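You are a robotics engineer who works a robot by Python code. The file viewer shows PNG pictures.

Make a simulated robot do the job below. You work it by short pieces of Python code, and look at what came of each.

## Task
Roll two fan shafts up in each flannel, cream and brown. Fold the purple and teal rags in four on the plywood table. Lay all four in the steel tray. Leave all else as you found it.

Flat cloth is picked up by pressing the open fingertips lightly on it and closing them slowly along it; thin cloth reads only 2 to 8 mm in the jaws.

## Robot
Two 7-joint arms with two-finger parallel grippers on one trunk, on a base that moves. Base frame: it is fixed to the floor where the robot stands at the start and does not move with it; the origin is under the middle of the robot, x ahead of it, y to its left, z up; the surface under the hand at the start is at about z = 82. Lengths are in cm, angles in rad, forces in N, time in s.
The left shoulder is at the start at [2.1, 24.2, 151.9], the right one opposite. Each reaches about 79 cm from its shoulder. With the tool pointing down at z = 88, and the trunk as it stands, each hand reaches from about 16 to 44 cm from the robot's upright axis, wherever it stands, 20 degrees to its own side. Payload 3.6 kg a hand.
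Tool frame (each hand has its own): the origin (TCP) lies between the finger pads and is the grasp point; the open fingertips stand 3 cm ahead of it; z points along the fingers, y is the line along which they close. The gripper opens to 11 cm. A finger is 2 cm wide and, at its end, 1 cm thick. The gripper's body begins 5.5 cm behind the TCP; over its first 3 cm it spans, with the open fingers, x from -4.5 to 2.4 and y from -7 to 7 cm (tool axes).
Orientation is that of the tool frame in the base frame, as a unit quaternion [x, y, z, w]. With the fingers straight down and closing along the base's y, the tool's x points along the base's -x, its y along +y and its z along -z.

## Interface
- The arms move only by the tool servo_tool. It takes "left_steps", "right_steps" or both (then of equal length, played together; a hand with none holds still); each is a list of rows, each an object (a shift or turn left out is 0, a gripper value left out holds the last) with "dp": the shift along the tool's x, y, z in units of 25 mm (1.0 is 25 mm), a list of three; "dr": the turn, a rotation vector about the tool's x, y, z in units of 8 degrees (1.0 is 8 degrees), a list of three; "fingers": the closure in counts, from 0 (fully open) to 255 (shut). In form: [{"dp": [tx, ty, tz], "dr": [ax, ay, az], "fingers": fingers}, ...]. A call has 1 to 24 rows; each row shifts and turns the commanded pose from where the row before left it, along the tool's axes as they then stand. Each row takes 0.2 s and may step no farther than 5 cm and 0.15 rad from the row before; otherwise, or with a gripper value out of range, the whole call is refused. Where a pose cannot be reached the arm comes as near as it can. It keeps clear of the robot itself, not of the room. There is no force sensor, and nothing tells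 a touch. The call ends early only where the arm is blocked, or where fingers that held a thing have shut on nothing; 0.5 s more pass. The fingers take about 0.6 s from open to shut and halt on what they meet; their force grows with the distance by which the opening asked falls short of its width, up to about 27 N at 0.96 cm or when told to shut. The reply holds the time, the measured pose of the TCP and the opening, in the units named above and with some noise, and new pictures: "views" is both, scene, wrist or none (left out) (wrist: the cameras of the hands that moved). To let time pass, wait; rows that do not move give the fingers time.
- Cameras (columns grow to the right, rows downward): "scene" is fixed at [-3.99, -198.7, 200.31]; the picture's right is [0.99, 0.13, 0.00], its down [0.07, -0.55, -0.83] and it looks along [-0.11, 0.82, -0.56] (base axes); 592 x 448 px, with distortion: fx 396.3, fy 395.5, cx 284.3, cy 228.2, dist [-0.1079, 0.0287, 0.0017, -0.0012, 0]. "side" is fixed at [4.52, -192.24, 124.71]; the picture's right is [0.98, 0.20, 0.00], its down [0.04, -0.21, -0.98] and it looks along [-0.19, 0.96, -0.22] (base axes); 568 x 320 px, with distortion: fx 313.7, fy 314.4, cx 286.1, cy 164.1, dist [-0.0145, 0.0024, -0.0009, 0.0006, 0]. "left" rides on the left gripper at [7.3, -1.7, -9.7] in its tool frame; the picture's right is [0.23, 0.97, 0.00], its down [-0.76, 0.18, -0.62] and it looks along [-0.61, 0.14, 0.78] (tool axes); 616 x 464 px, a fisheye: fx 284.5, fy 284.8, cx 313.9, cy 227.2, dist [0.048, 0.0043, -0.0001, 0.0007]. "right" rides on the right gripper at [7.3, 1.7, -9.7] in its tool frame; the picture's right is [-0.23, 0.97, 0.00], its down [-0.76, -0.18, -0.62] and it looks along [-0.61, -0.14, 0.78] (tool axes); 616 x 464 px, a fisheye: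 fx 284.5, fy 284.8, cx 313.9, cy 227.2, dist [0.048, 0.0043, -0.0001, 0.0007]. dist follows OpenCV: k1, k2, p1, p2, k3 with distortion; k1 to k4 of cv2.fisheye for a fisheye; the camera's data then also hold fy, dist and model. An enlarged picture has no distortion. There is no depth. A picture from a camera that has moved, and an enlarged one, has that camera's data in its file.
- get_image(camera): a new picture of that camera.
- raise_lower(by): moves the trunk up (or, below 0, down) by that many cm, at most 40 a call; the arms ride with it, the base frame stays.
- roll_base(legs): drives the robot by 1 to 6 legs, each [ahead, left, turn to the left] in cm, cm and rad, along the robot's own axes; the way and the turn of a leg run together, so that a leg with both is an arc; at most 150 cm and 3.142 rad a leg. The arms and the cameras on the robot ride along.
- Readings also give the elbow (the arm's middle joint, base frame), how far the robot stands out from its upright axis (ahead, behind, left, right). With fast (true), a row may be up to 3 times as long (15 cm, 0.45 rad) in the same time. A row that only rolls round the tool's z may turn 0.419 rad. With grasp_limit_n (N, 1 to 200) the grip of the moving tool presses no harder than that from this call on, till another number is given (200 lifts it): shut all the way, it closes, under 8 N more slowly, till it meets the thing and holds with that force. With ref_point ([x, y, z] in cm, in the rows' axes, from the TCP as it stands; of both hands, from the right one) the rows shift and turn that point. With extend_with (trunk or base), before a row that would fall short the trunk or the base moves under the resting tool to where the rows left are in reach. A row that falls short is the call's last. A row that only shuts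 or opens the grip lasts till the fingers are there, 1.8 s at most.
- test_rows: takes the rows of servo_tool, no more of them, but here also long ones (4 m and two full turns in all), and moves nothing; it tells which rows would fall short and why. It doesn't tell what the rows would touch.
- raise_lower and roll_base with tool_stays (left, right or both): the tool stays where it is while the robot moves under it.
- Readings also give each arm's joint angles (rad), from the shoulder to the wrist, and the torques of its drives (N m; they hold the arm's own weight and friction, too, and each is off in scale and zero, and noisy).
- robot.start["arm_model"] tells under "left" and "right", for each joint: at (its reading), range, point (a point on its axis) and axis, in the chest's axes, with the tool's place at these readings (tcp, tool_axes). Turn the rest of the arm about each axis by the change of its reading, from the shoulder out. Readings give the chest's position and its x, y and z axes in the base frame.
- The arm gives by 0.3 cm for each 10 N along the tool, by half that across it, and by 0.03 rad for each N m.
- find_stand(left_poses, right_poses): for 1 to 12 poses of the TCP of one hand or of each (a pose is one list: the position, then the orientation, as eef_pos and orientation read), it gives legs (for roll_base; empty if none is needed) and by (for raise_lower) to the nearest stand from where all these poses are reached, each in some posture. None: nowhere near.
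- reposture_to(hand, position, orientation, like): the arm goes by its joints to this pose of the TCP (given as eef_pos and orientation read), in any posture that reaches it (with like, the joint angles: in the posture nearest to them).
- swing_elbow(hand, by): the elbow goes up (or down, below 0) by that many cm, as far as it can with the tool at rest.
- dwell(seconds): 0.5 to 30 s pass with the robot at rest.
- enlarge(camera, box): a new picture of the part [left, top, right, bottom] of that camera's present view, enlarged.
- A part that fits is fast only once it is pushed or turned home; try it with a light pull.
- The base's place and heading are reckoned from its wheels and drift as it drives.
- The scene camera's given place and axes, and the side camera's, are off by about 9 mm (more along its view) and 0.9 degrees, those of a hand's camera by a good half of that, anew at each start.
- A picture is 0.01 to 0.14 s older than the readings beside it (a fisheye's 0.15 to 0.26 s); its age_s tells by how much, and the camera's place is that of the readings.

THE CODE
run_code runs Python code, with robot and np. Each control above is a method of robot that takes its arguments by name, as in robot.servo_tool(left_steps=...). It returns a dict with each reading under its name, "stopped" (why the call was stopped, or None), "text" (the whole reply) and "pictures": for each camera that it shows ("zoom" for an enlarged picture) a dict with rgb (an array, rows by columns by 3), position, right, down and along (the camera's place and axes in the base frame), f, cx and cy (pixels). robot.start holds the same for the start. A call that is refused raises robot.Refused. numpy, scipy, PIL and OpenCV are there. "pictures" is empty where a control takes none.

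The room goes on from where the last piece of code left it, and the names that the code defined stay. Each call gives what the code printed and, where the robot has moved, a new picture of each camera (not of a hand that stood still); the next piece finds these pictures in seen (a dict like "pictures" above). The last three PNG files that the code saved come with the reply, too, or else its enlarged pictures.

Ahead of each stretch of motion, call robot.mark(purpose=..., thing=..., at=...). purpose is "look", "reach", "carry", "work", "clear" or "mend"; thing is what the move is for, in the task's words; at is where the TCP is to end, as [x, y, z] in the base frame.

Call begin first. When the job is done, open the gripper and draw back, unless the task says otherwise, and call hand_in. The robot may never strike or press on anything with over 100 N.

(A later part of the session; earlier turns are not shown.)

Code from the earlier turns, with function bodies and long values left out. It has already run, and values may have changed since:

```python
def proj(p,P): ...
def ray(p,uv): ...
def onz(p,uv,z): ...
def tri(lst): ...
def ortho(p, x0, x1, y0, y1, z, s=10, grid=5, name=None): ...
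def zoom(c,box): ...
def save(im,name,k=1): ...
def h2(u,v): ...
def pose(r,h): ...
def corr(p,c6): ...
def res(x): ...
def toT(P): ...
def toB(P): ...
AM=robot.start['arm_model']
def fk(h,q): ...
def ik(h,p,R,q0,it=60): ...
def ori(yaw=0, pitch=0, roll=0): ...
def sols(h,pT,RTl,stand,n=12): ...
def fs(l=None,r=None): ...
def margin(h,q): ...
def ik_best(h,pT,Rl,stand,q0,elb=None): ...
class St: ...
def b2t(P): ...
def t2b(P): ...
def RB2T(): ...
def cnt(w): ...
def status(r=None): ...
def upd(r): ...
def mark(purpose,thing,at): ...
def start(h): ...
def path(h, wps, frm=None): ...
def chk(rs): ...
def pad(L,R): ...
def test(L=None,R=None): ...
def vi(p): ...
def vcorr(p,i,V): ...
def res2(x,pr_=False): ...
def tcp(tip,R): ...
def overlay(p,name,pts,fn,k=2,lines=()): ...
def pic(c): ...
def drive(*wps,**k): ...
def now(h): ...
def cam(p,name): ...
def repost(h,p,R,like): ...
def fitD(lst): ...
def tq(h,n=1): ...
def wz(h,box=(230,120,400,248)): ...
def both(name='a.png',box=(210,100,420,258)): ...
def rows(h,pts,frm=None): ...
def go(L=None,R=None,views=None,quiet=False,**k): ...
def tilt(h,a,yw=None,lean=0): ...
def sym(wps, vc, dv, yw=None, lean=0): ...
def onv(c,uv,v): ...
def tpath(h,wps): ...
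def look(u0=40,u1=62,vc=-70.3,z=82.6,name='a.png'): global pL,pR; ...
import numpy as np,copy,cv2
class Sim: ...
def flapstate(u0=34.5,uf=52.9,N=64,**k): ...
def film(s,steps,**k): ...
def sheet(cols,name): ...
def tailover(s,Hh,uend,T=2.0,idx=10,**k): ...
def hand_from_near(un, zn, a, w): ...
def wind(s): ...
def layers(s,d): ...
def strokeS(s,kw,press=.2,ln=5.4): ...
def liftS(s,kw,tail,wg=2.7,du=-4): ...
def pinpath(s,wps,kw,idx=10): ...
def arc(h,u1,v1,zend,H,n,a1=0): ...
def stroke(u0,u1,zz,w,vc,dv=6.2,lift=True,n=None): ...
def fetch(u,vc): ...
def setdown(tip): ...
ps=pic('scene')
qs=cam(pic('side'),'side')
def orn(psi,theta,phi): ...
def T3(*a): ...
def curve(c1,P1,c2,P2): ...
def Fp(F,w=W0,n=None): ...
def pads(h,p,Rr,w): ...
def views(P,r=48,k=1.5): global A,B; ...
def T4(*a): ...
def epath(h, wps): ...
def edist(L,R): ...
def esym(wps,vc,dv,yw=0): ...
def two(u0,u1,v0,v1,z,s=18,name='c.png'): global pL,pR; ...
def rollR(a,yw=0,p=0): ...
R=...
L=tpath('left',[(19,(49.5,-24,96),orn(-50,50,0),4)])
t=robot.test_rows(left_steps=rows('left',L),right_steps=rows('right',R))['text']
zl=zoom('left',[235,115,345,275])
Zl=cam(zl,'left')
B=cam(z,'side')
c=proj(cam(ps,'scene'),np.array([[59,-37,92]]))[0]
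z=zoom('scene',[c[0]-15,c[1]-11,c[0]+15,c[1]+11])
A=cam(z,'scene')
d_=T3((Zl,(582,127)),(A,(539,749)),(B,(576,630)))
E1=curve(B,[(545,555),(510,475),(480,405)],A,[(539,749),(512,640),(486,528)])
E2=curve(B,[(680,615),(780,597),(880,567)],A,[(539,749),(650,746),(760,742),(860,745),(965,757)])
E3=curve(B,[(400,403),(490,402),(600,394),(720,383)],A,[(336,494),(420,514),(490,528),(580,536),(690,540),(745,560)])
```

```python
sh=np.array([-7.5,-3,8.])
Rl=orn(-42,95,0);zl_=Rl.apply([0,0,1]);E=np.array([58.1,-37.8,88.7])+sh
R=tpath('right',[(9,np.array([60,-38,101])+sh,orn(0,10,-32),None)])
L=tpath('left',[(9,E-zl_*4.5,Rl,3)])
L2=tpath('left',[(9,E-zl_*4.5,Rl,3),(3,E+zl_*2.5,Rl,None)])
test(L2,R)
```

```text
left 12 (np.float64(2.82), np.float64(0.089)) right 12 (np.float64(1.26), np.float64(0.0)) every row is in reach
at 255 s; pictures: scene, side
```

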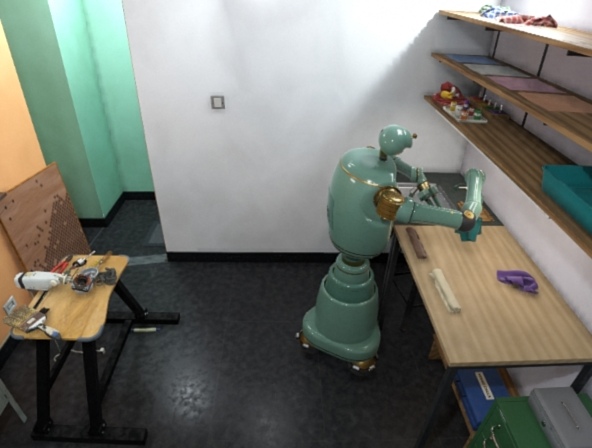

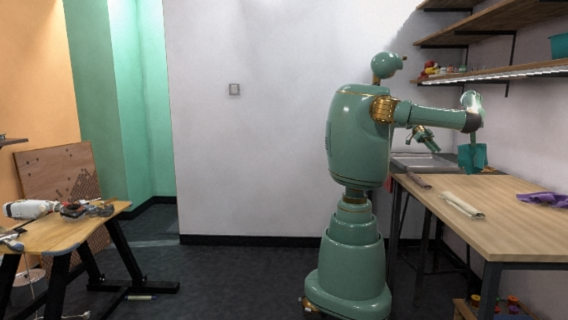

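```python
sh=np.array([-7.7,-3,9.])
Rl=orn(-42,91,0);zl_=Rl.apply([0,0,1]);E=np.array([58.1,-37.8,88.75])+sh
R=tpath('right',[(4,(55,-39.7,103.8),None,None),(5,np.array([60,-38,101])+sh,orn(0,10,-32),None)])
L=tpath('left',[(9,E-zl_*4.5,Rl,3)])
mark('mend','teal rag',tcp(E+zl_*2.5,Rl));go(L,R);status()
zl=zoom('left',[235,110,395,270]);Zl=cam(zl,'left')
PTS=np.vstack([d_[0],E1,E2,E3])+sh
overlay(zl,'left',PTS,'c.png',1.5,lines=pads('left',tcp(E+zl_*2.5,Rl),Rl,3))
c=proj(qs,np.array([E]))[0];z=zoom('side',[c[0]-20,c[1]-13,c[0]+20,c[1]+9]);B=cam(z,'side');overlay(z,'side',PTS,'a.png',2,lines=pads('left',tcp(E+zl_*2.5,Rl),Rl,3)+pads('left',L[-1][0],Rl,3));
```

```text
left err [-0.09 -0.05  0.06] 0.1 w 3.15
right err [-0.13 -0.11  0.09] 0.2 w 0.44
left [ 44.74 -35.83  97.68] z [ 0.74 -0.67  0.02] y [0.67 0.74 0.  ] w 3.15 q [ 0.31  0.49 -1.01  2.26 -0.44 -0.62  1.09] tq [ 4.58 -0.84  2.57  5.15 -0.7   0.4   0.01] elb [19.  3. 91.]
right [ 51.65 -41.11 113.04] z [ 0.18  0.   -0.98] y [0.52 0.85 0.1 ] w 0.44 q [ 1.92  0.43 -1.38  1.81  2.41 -2.19  2.72] tq [14.9   2.01  6.9  -0.52 -0.15  0.09  0.1 ] elb [ 41. -68. 125.]
base [  5.21 -33.7 ] -0.003 chest [ 10.56 -33.67 119.12] [ 0.98  0.13 -0.14] stopped None t 256.8
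at 257 s; pictures: scene, right, left, side, c.png, a.png
```

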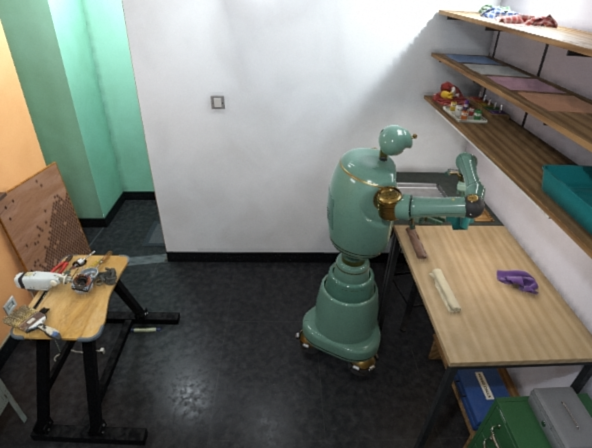

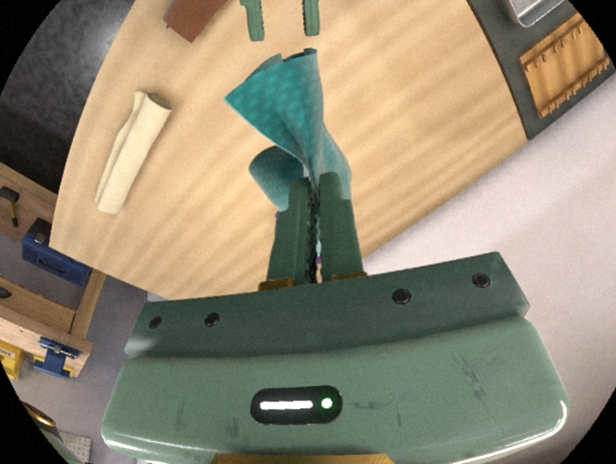

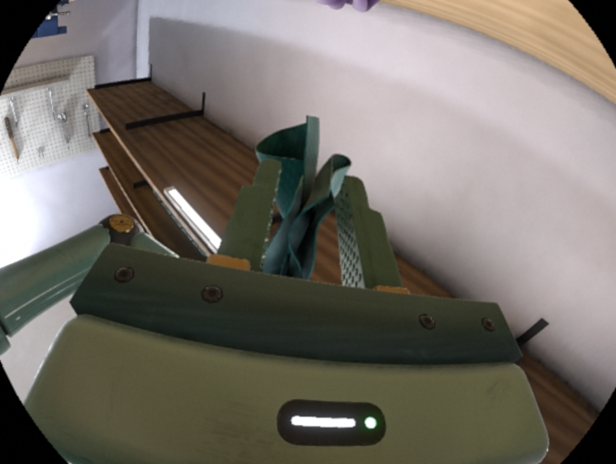

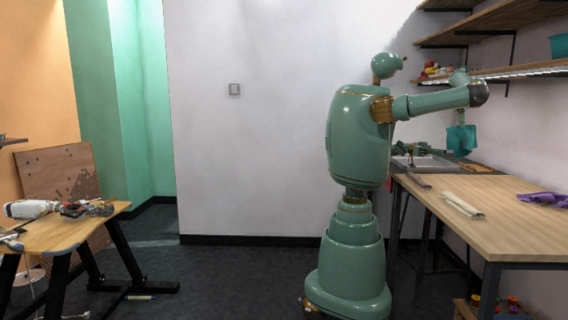

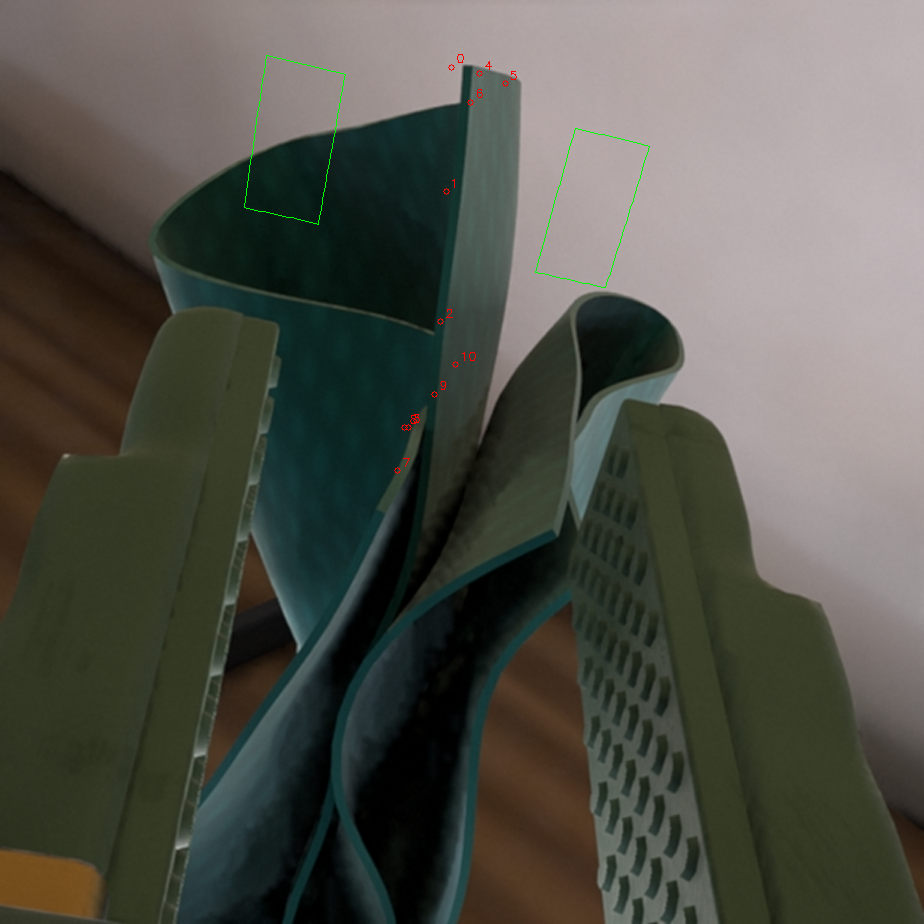

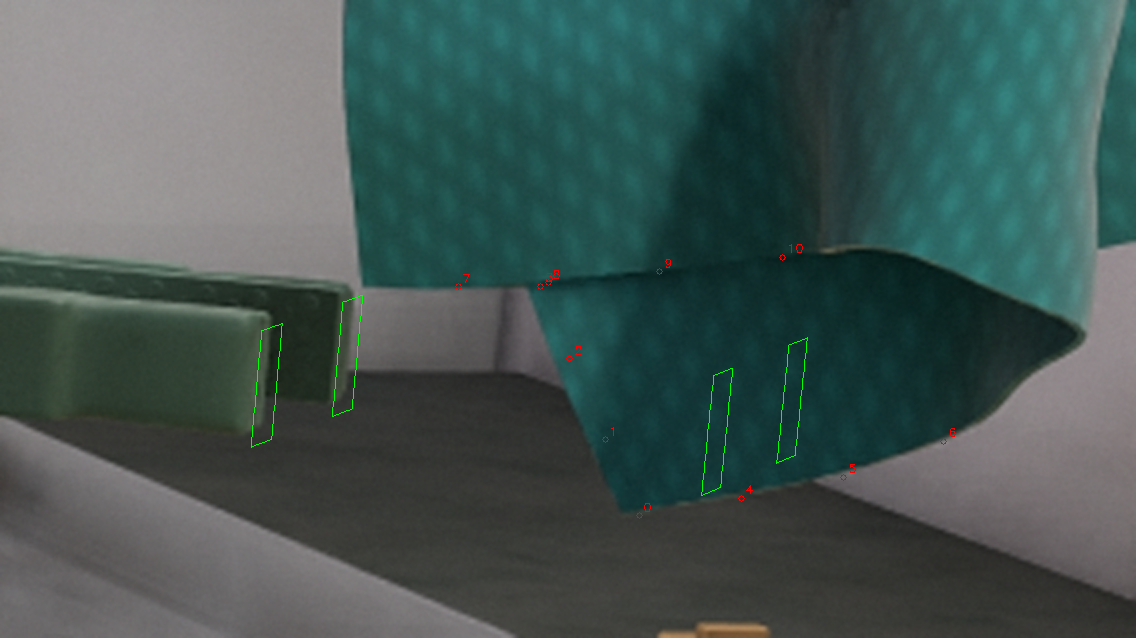

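```python
E2_=E+np.array([0.1,0.1,-0.1])
L=tpath('left',[(4,E2_+zl_*2.6,Rl,2.4),(1,None,Rl,0)])
mark('mend','teal rag',L[-1][0]);go(L)
c=proj(qs,np.array([E]))[0];z=zoom('side',[c[0]-20,c[1]-13,c[0]+20,c[1]+9]);save(z,'a.png',1.5)
save(zoom('left',[235,110,395,270]),'c.png',1.2)
L=tpath('left',[(5,(50.5,-35.5,102),orn(-35,68,-22),None),(8,(50.5,-29,113),orn(-12,30,-80),None)])
R=tpath('right',[(5,(54,-43,107),orn(0,12,-20),None),(8,(56.5,-40,101.5),orn(30,20,-15),None)])
print(np.round([np.linalg.norm(a[0]+a[1].apply([0,0,2])-b[0]-b[1].apply([0,0,2])) for a,b in zip(L,R)],1));test(L,R)
```

```text
left err [-0.06 -0.01  0.06] 0.2 w 0.2
[12.1 11.3 10.8 10.6 10.6 10.7 11.1 11.7 12.5 13.5 14.6 15.8 17.2]
left 13 (np.float64(1.91), np.float64(0.127)) right 13 (np.float64(1.07), np.float64(0.078)) every row is in reach
at 260 s; pictures: scene, left, side, a.png, c.png
```

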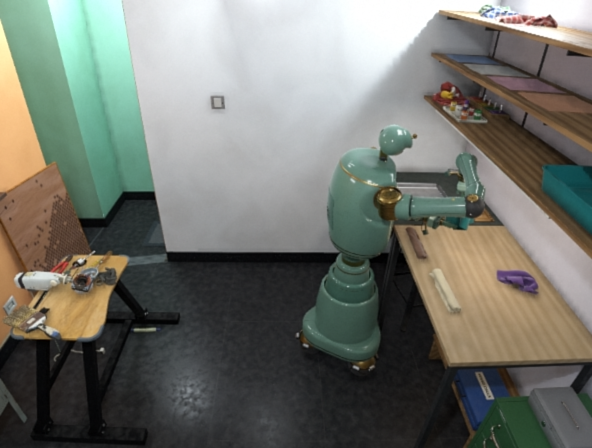

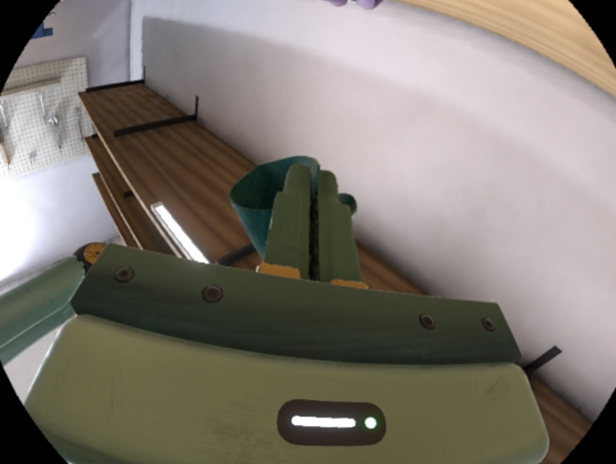

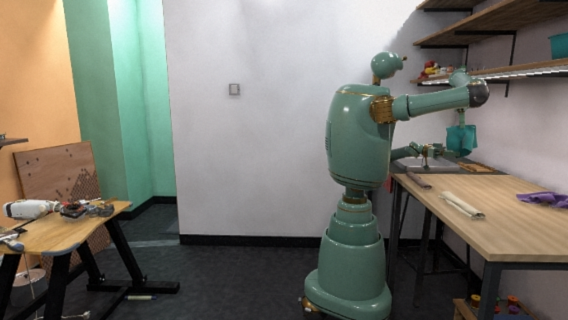

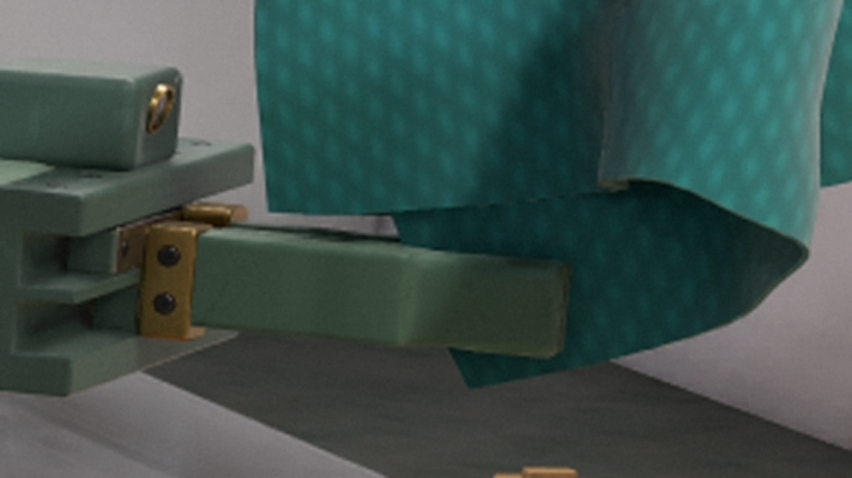

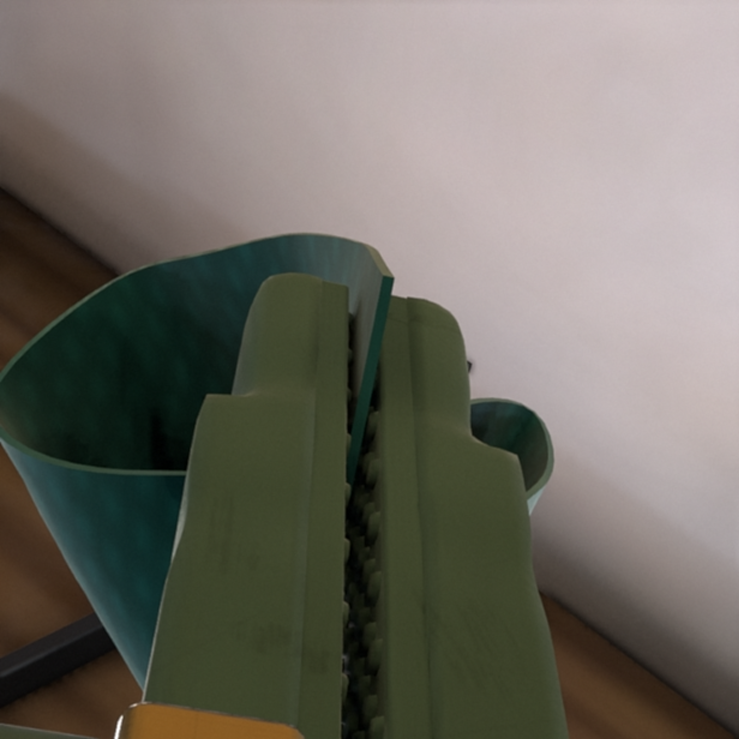

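```python
L=tpath('left',[(5,(48.5,-34.5,101),orn(-35,68,-22),None),(8,(50.5,-29,113),orn(-12,30,-80),None),(6,(51.5,-28,114.5),orn(-12,30,-95),None)])
R=tpath('right',[(5,(54.5,-43.5,106.5),orn(0,12,-20),None),(8,(56,-39.5,101.5),orn(30,20,-15),None),(1,(56,-39.8,101.8),orn(36,22,-14),3),(5,(55,-46,103),orn(60,35,-10),4)])
print(np.round([np.linalg.norm(a[0]+a[1].apply([0,0,2])-b[0]-b[1].apply([0,0,2])) for a,b in zip(L,R)],1))
t=robot.test_rows(left_steps=rows('left',L),right_steps=rows('right',R))['text'];print(t,chk(rows('right',R)),chk(rows('left',L)))
if 'every row' in t and chk(rows('right',R))[1]<=.15:
    mark('mend','teal rag',L[-1][0]);go(L,R);status();views([51,-29,100],34,2)
    pR=pic('right');pL=pic('left');save(np.hstack([pL['rgb'],pR['rgb']]),'c.png')
```

```text
[12.4 12.2 12.4 12.8 13.1 13.  12.8 12.9 13.3 14.2 15.2 16.1 16.7 17.1 17.7 18.5 19.5 20.7 22.2]
every row is in reach (np.float64(2.06), np.float64(0.126)) (np.float64(2.32), np.float64(0.127))
left err [-0.1   0.04  0.  ] 0.5 w 0.2
right err [-0.12 -0.12  0.06] 0.3 w 3.83
left [ 49.93 -27.65 117.1 ] z [ 0.49 -0.1  -0.87] y [ 0.83 -0.26  0.5 ] w 0.2 q [ 1.75  0.42 -1.09  2.08  2.25 -2.44  0.61] tq [11.89 -0.87  6.43 -1.39 -0.78 -0.26  0.  ] elb [ 42.   1. 121.]
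right [ 54.02 -47.61 105.52] z [ 0.29  0.5  -0.82] y [-0.78  0.61  0.1 ] w 3.83 q [ 1.04  0.66 -0.6   2.05  1.92 -1.96  0.8 ] tq [13.5   3.33  5.2   2.25 -0.01  0.38  0.06] elb [ 34. -76. 105.]
base [  5.21 -33.69] -0.003 chest [ 10.54 -33.65 119.2 ] [ 0.98  0.13 -0.14] stopped None t 264.2
at 267 s; pictures: scene, right, left, side, a.png, b.png, c.png
```

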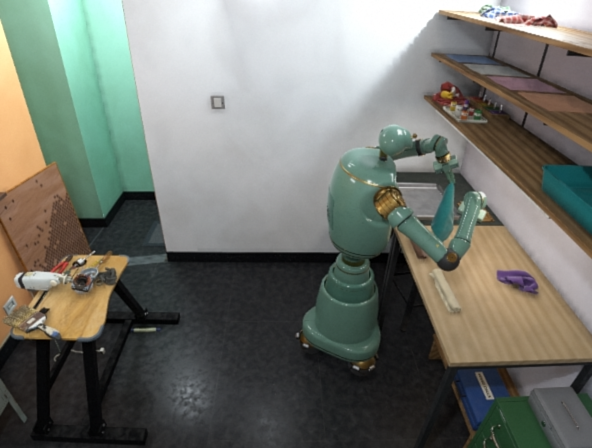

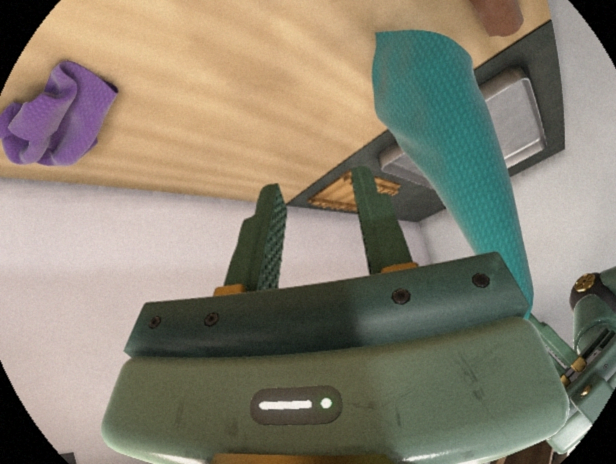

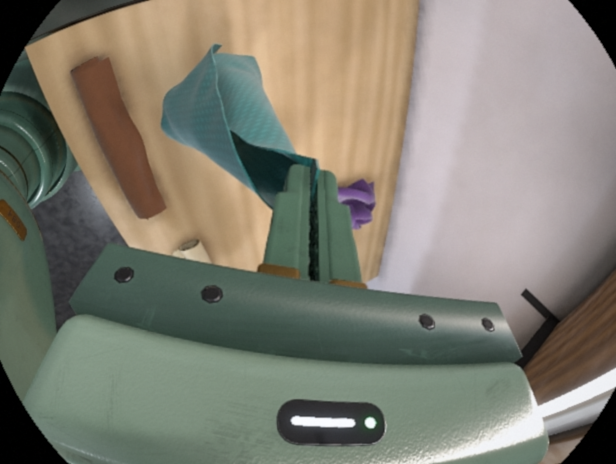

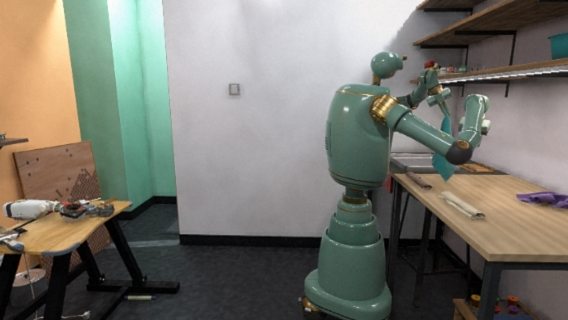

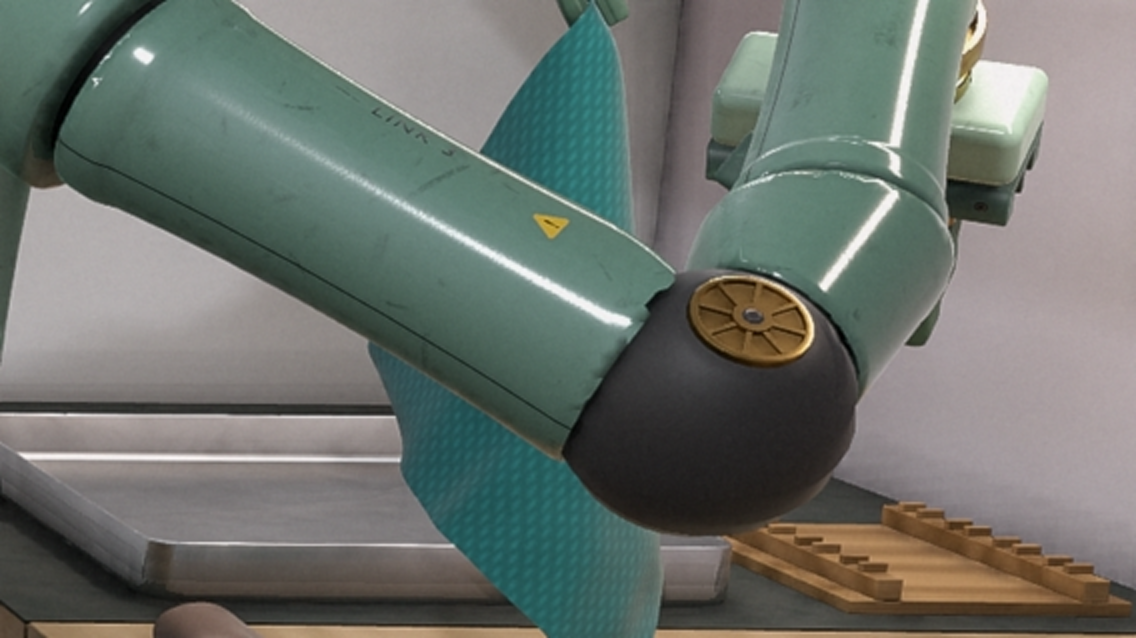

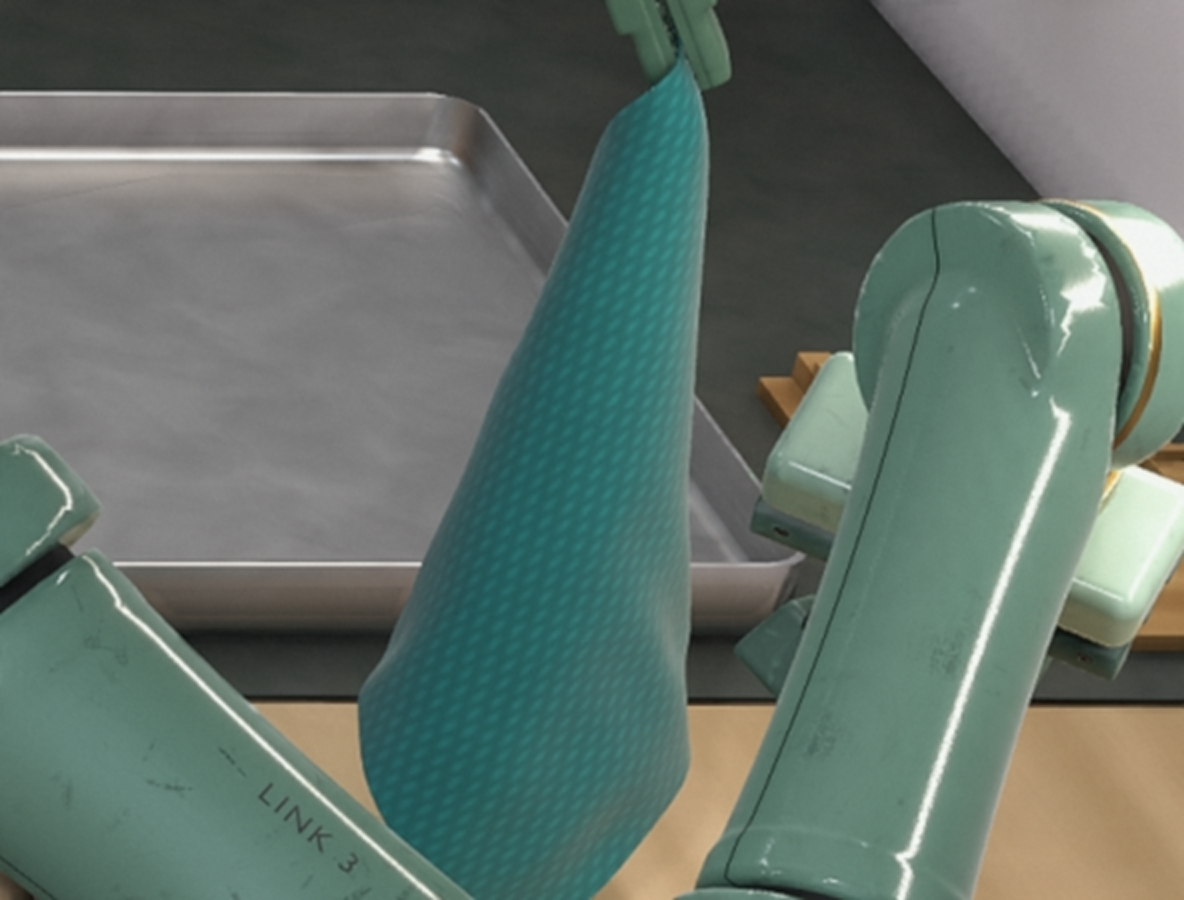

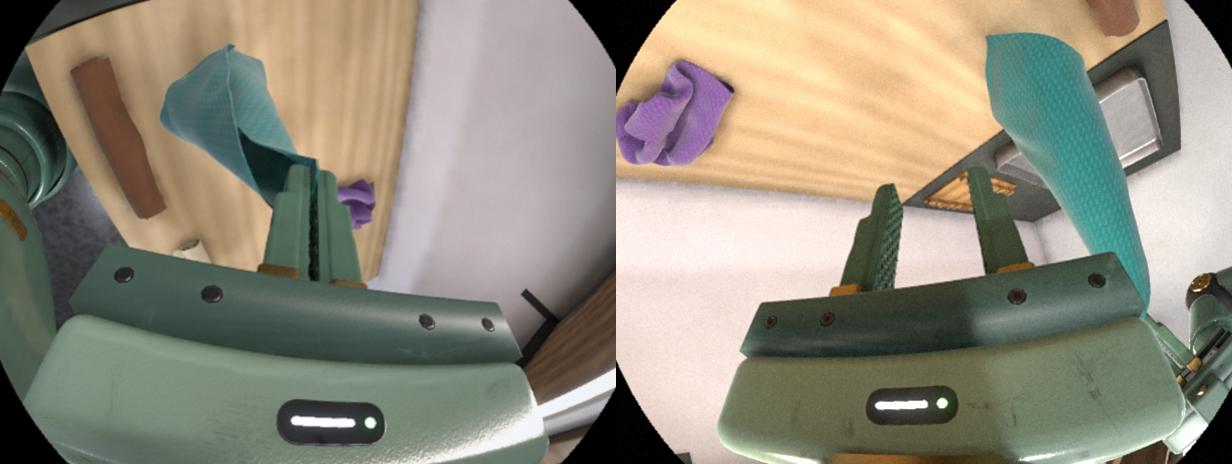

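```python
zl=zoom('left',[150,30,340,220]);Zl=cam(zl,'left');save(zl,'a.png',2)
zl2=zoom('left',[150,30,340,220]);save(zl2,'b.png',1)
print(Zl['position'])
```

```text
[ 46.11 -19.32 125.17]
at 270 s; pictures: a.png, b.png
```

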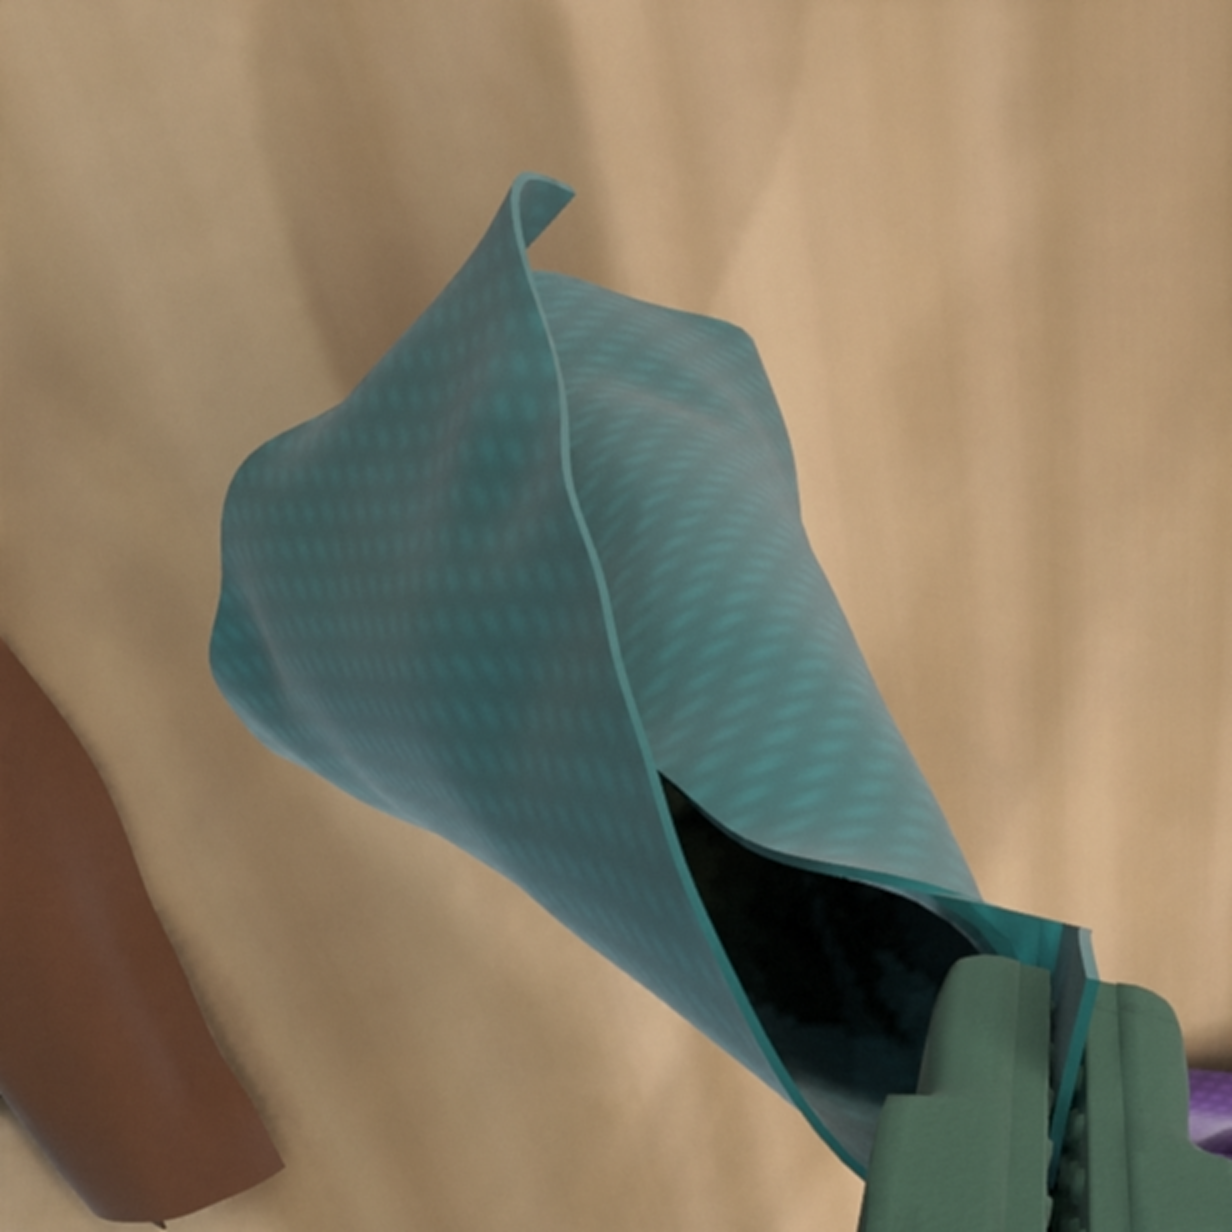

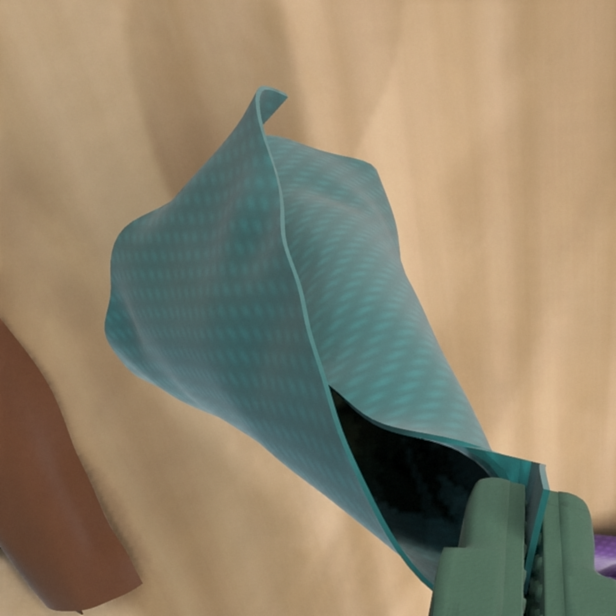

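```python
print(AM['left']['range'])
for uv in[(573,193),(520,180),(565,480),(660,780),(345,400),(240,470),(210,650),(750,335)]:
    print(uv,[np.round(onz(Zl,h2(*uv),z)[0],1) for z in(98,95,92)])
for yaw in(0,20,40,60):
    L=tpath('left',[(10,(51,-32,113),orn(-20,18,(yaw+20-95)/2),None),(10,(51,-36,112),orn(-25,15,yaw+25),None)])
    print(yaw,end=' ');test(L)
```

```text
[[-1.15192, 2.96706], [-0.40143, 2.56563], [-2.56563, 2.56563], [0.03491, 2.51327], [-2.86234, 2.86234], [-2.86234, 2.86234], [-3.00197, 3.00197]]
(573, 193) [array([ 52.6, -22.4,  98. ]), array([ 53.3, -22.8,  95. ]), array([ 54. , -23.1,  92. ])]
(520, 180) [array([ 51.9, -22.2,  98. ]), array([ 52.5, -22.5,  95. ]), array([ 53.1, -22.8,  92. ])]
(565, 480) [array([ 51.4, -26.2,  98. ]), array([ 51.9, -27. ,  95. ]), array([ 52.5, -27.7,  92. ])]
(660, 780) [array([ 51.7, -31.6,  98. ]), array([ 52.3, -33. ,  95. ]), array([ 52.9, -34.3,  92. ])]
(345, 400) [array([ 48.4, -24.6,  98. ]), array([ 48.7, -25.2,  95. ]), array([ 48.9, -25.7,  92. ])]
(240, 470) [array([ 46.6, -25.2,  98. ]), array([ 46.6, -25.9,  95. ]), array([ 46.7, -26.6,  92. ])]
(210, 650) [array([ 45.1, -27.6,  98. ]), array([ 45. , -28.5,  95. ]), array([ 44.9, -29.5,  92. ])]
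(750, 335) [array([ 55. , -24.6,  98. ]), array([ 56. , -25.2,  95. ]), array([ 57. , -25.8,  92. ])]
0 left 20 (np.float64(0.45), np.float64(0.101)) every row is in reach
20 left 20 (np.float64(0.45), np.float64(0.118)) every row is in reach
40 left 20 (np.float64(0.46), np.float64(0.136)) every row is in reach
60 left 20 (np.float64(0.46), np.float64(0.153)) every row is in reach
at 270 s; pictures: scene, side
```

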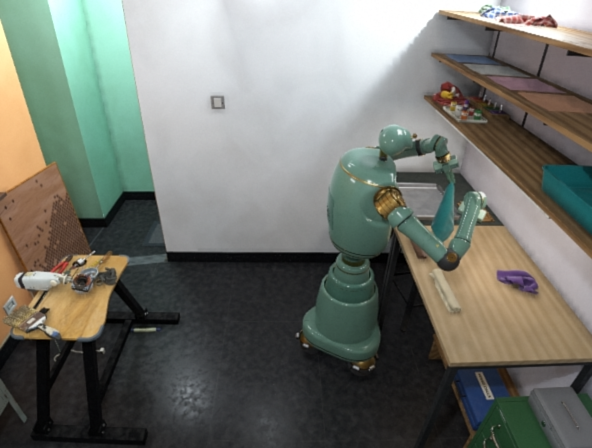

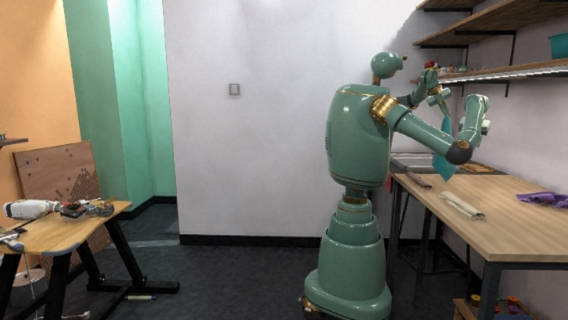

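```python
L=tpath('left',[(9,(51.5,-32,113.5),orn(-20,20,-18),None),(10,(52,-37,112.5),orn(-25,14,68),None)])
R=tpath('right',[(19,(45,-52,99),orn(42,52,0),4)])
t=robot.test_rows(left_steps=rows('left',L),right_steps=rows('right',R))['text'];print(t,chk(rows('right',R)),chk(rows('left',L)))
if 'every row' in t and chk(rows('left',L))[1]<=.15:
    mark('mend','teal rag',L[-1][0]);go(L,R);status();views([51,-38,99],32,2)
    pR=pic('right');pL=pic('left');save(np.hstack([pL['rgb'],pR['rgb']]),'c.png')
```

```text
right hand would fall short: row 15, 16, 17, 18, 19 (row 15: joint 4 at its end (1 is at the shoulder); short by 0.6 cm and 0.017 rad; the last pose is in reach with the trunk moved by 5.0 cm; with extend_with the robot looks for a place from which the rows are in reach) (np.float64(0.7), np.float64(0.019)) (np.float64(0.53), np.float64(0.142))
at 270 s; pictures: scene, side
```

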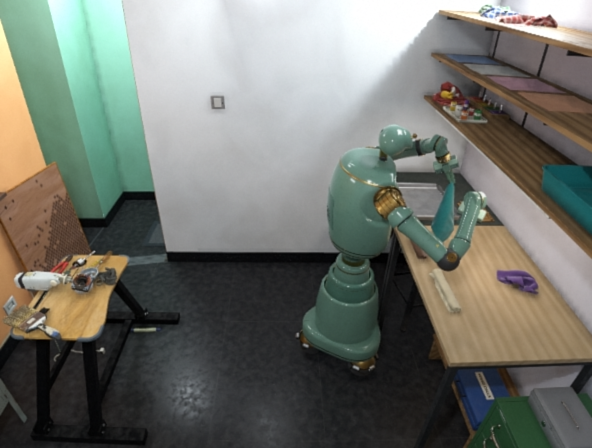

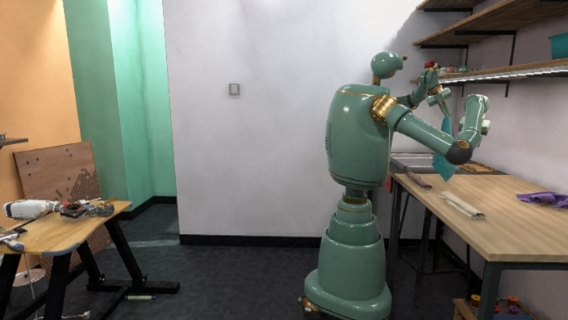

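```python
L=tpath('left',[(9,(51.5,-30,113.5),orn(-20,20,-18),None),(10,(52,-32,112.5),orn(-22,14,66),None)])
R=tpath('right',[(19,(47.5,-46,97),orn(52,58,0),4)])
t=robot.test_rows(left_steps=rows('left',L),right_steps=rows('right',R))['text'];print(t,chk(rows('right',R)),chk(rows('left',L)))
if 'every row' in t and chk(rows('left',L))[1]<=.15:
    mark('mend','teal rag',L[-1][0]);go(L,R);status();views([51,-34,99],32,2)
    pR=pic('right');pL=pic('left');save(np.hstack([pL['rgb'],pR['rgb']]),'c.png')
```

```text
every row is in reach (np.float64(0.56), np.float64(0.022)) (np.float64(0.28), np.float64(0.144))
left err [-0.1   0.02  0.02] 0.2 w 0.2
right err [-0.07 -0.08  0.1 ] 0.1 w 3.83
left [ 51.23 -31.71 115.43] z [ 0.22 -0.09 -0.97] y [-0.67  0.71 -0.22] w 0.2 q [ 2.15  0.35 -1.6   1.77  2.35 -1.79  2.75] tq [12.81  1.15  6.7  -2.58 -0.34  0.    0.04] elb [ 40.  -2. 132.]
right [ 45.86 -48.09  98.69] z [ 0.52  0.67 -0.53] y [-0.79  0.62  0.  ] w 3.83 q [ 0.2   0.61 -0.17  2.46  1.38 -1.45  0.27] tq [6.69 5.5  3.03 4.56 0.16 0.68 0.05] elb [ 17. -75.  93.]
base [  5.21 -33.7 ] -0.003 chest [ 10.57 -33.71 119.11] [ 0.98  0.13 -0.14] stopped None t 273.8
at 276 s; pictures: scene, right, left, side, a.png, b.png, c.png
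```

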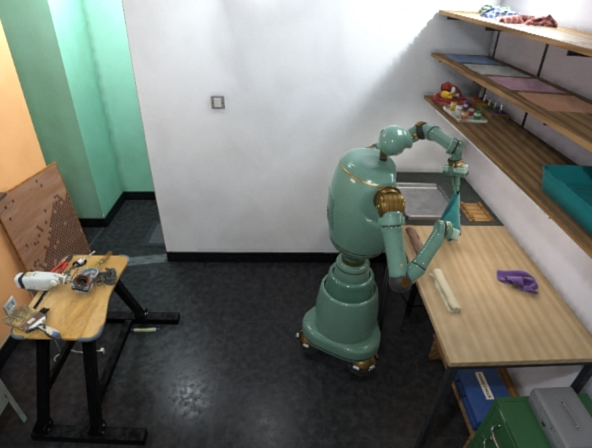

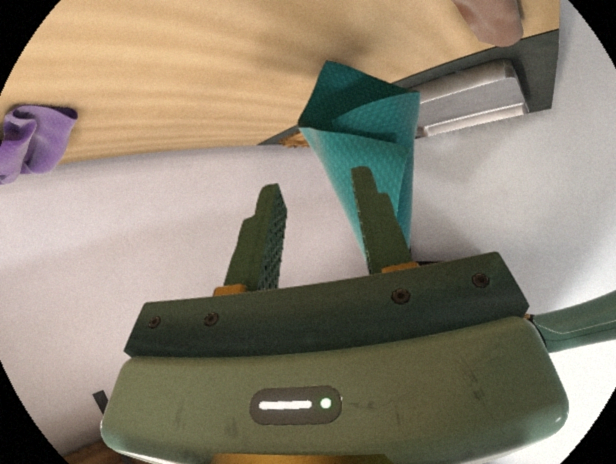

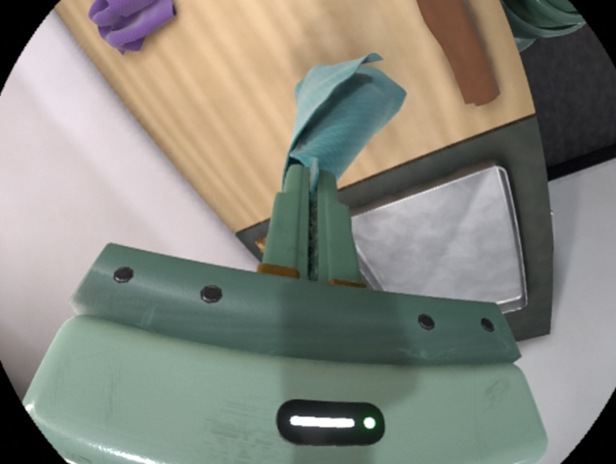

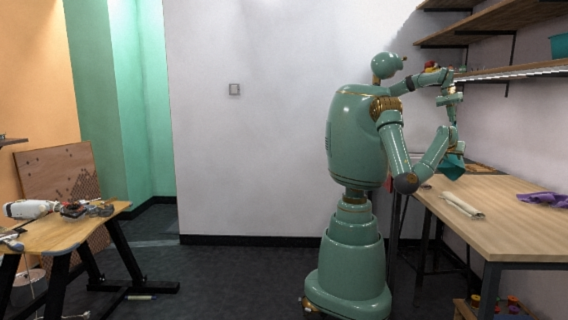

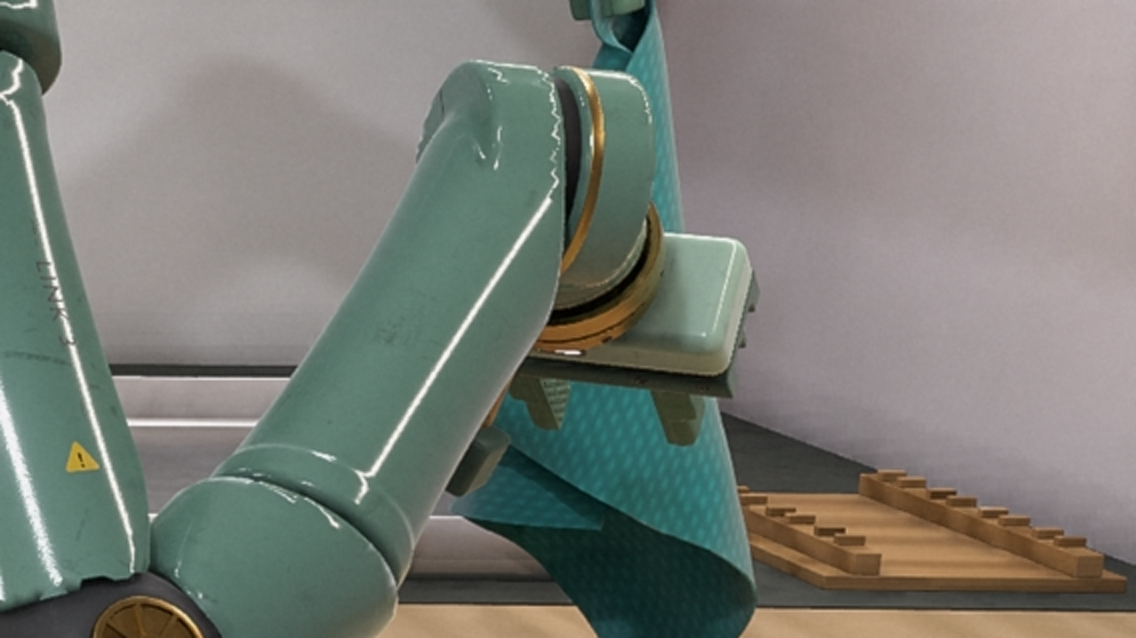

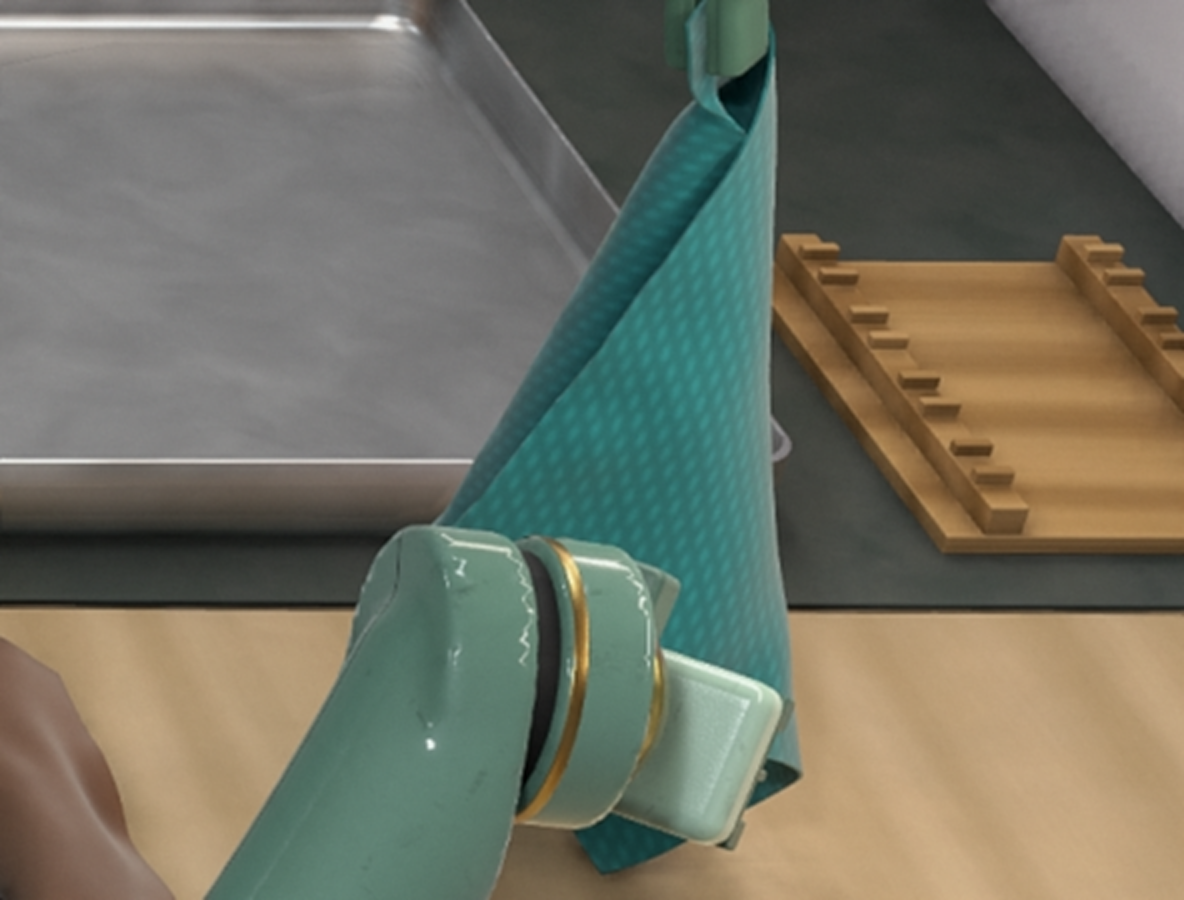

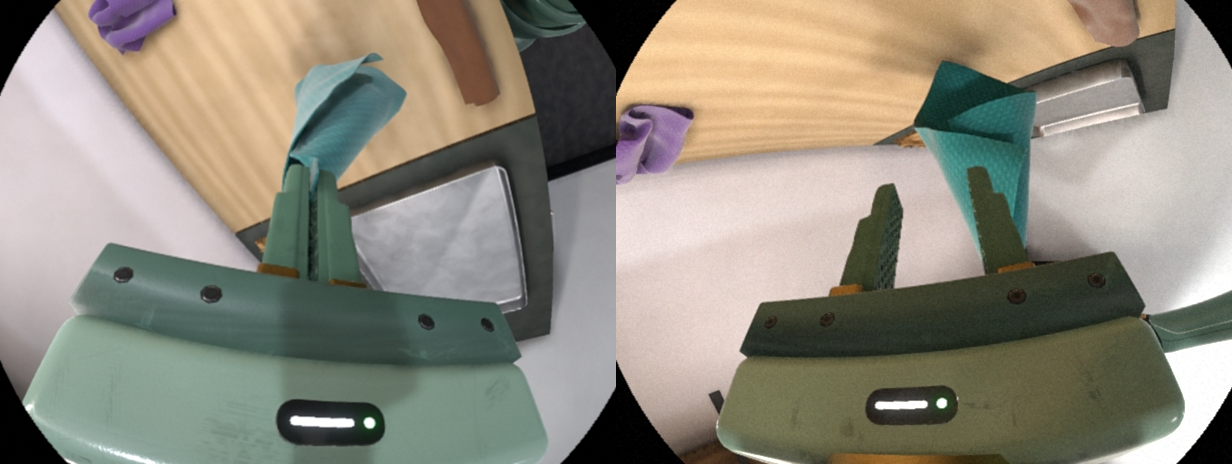

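```python
zr=zoom('right',[290,55,435,215]);Zr=cam(zr,'right');save(zr,'a.png',2)
zl=zoom('left',[285,35,420,170]);Zl=cam(zl,'left');save(zl,'b.png',2)
```

```text
at 276 s; pictures: a.png, b.png
```

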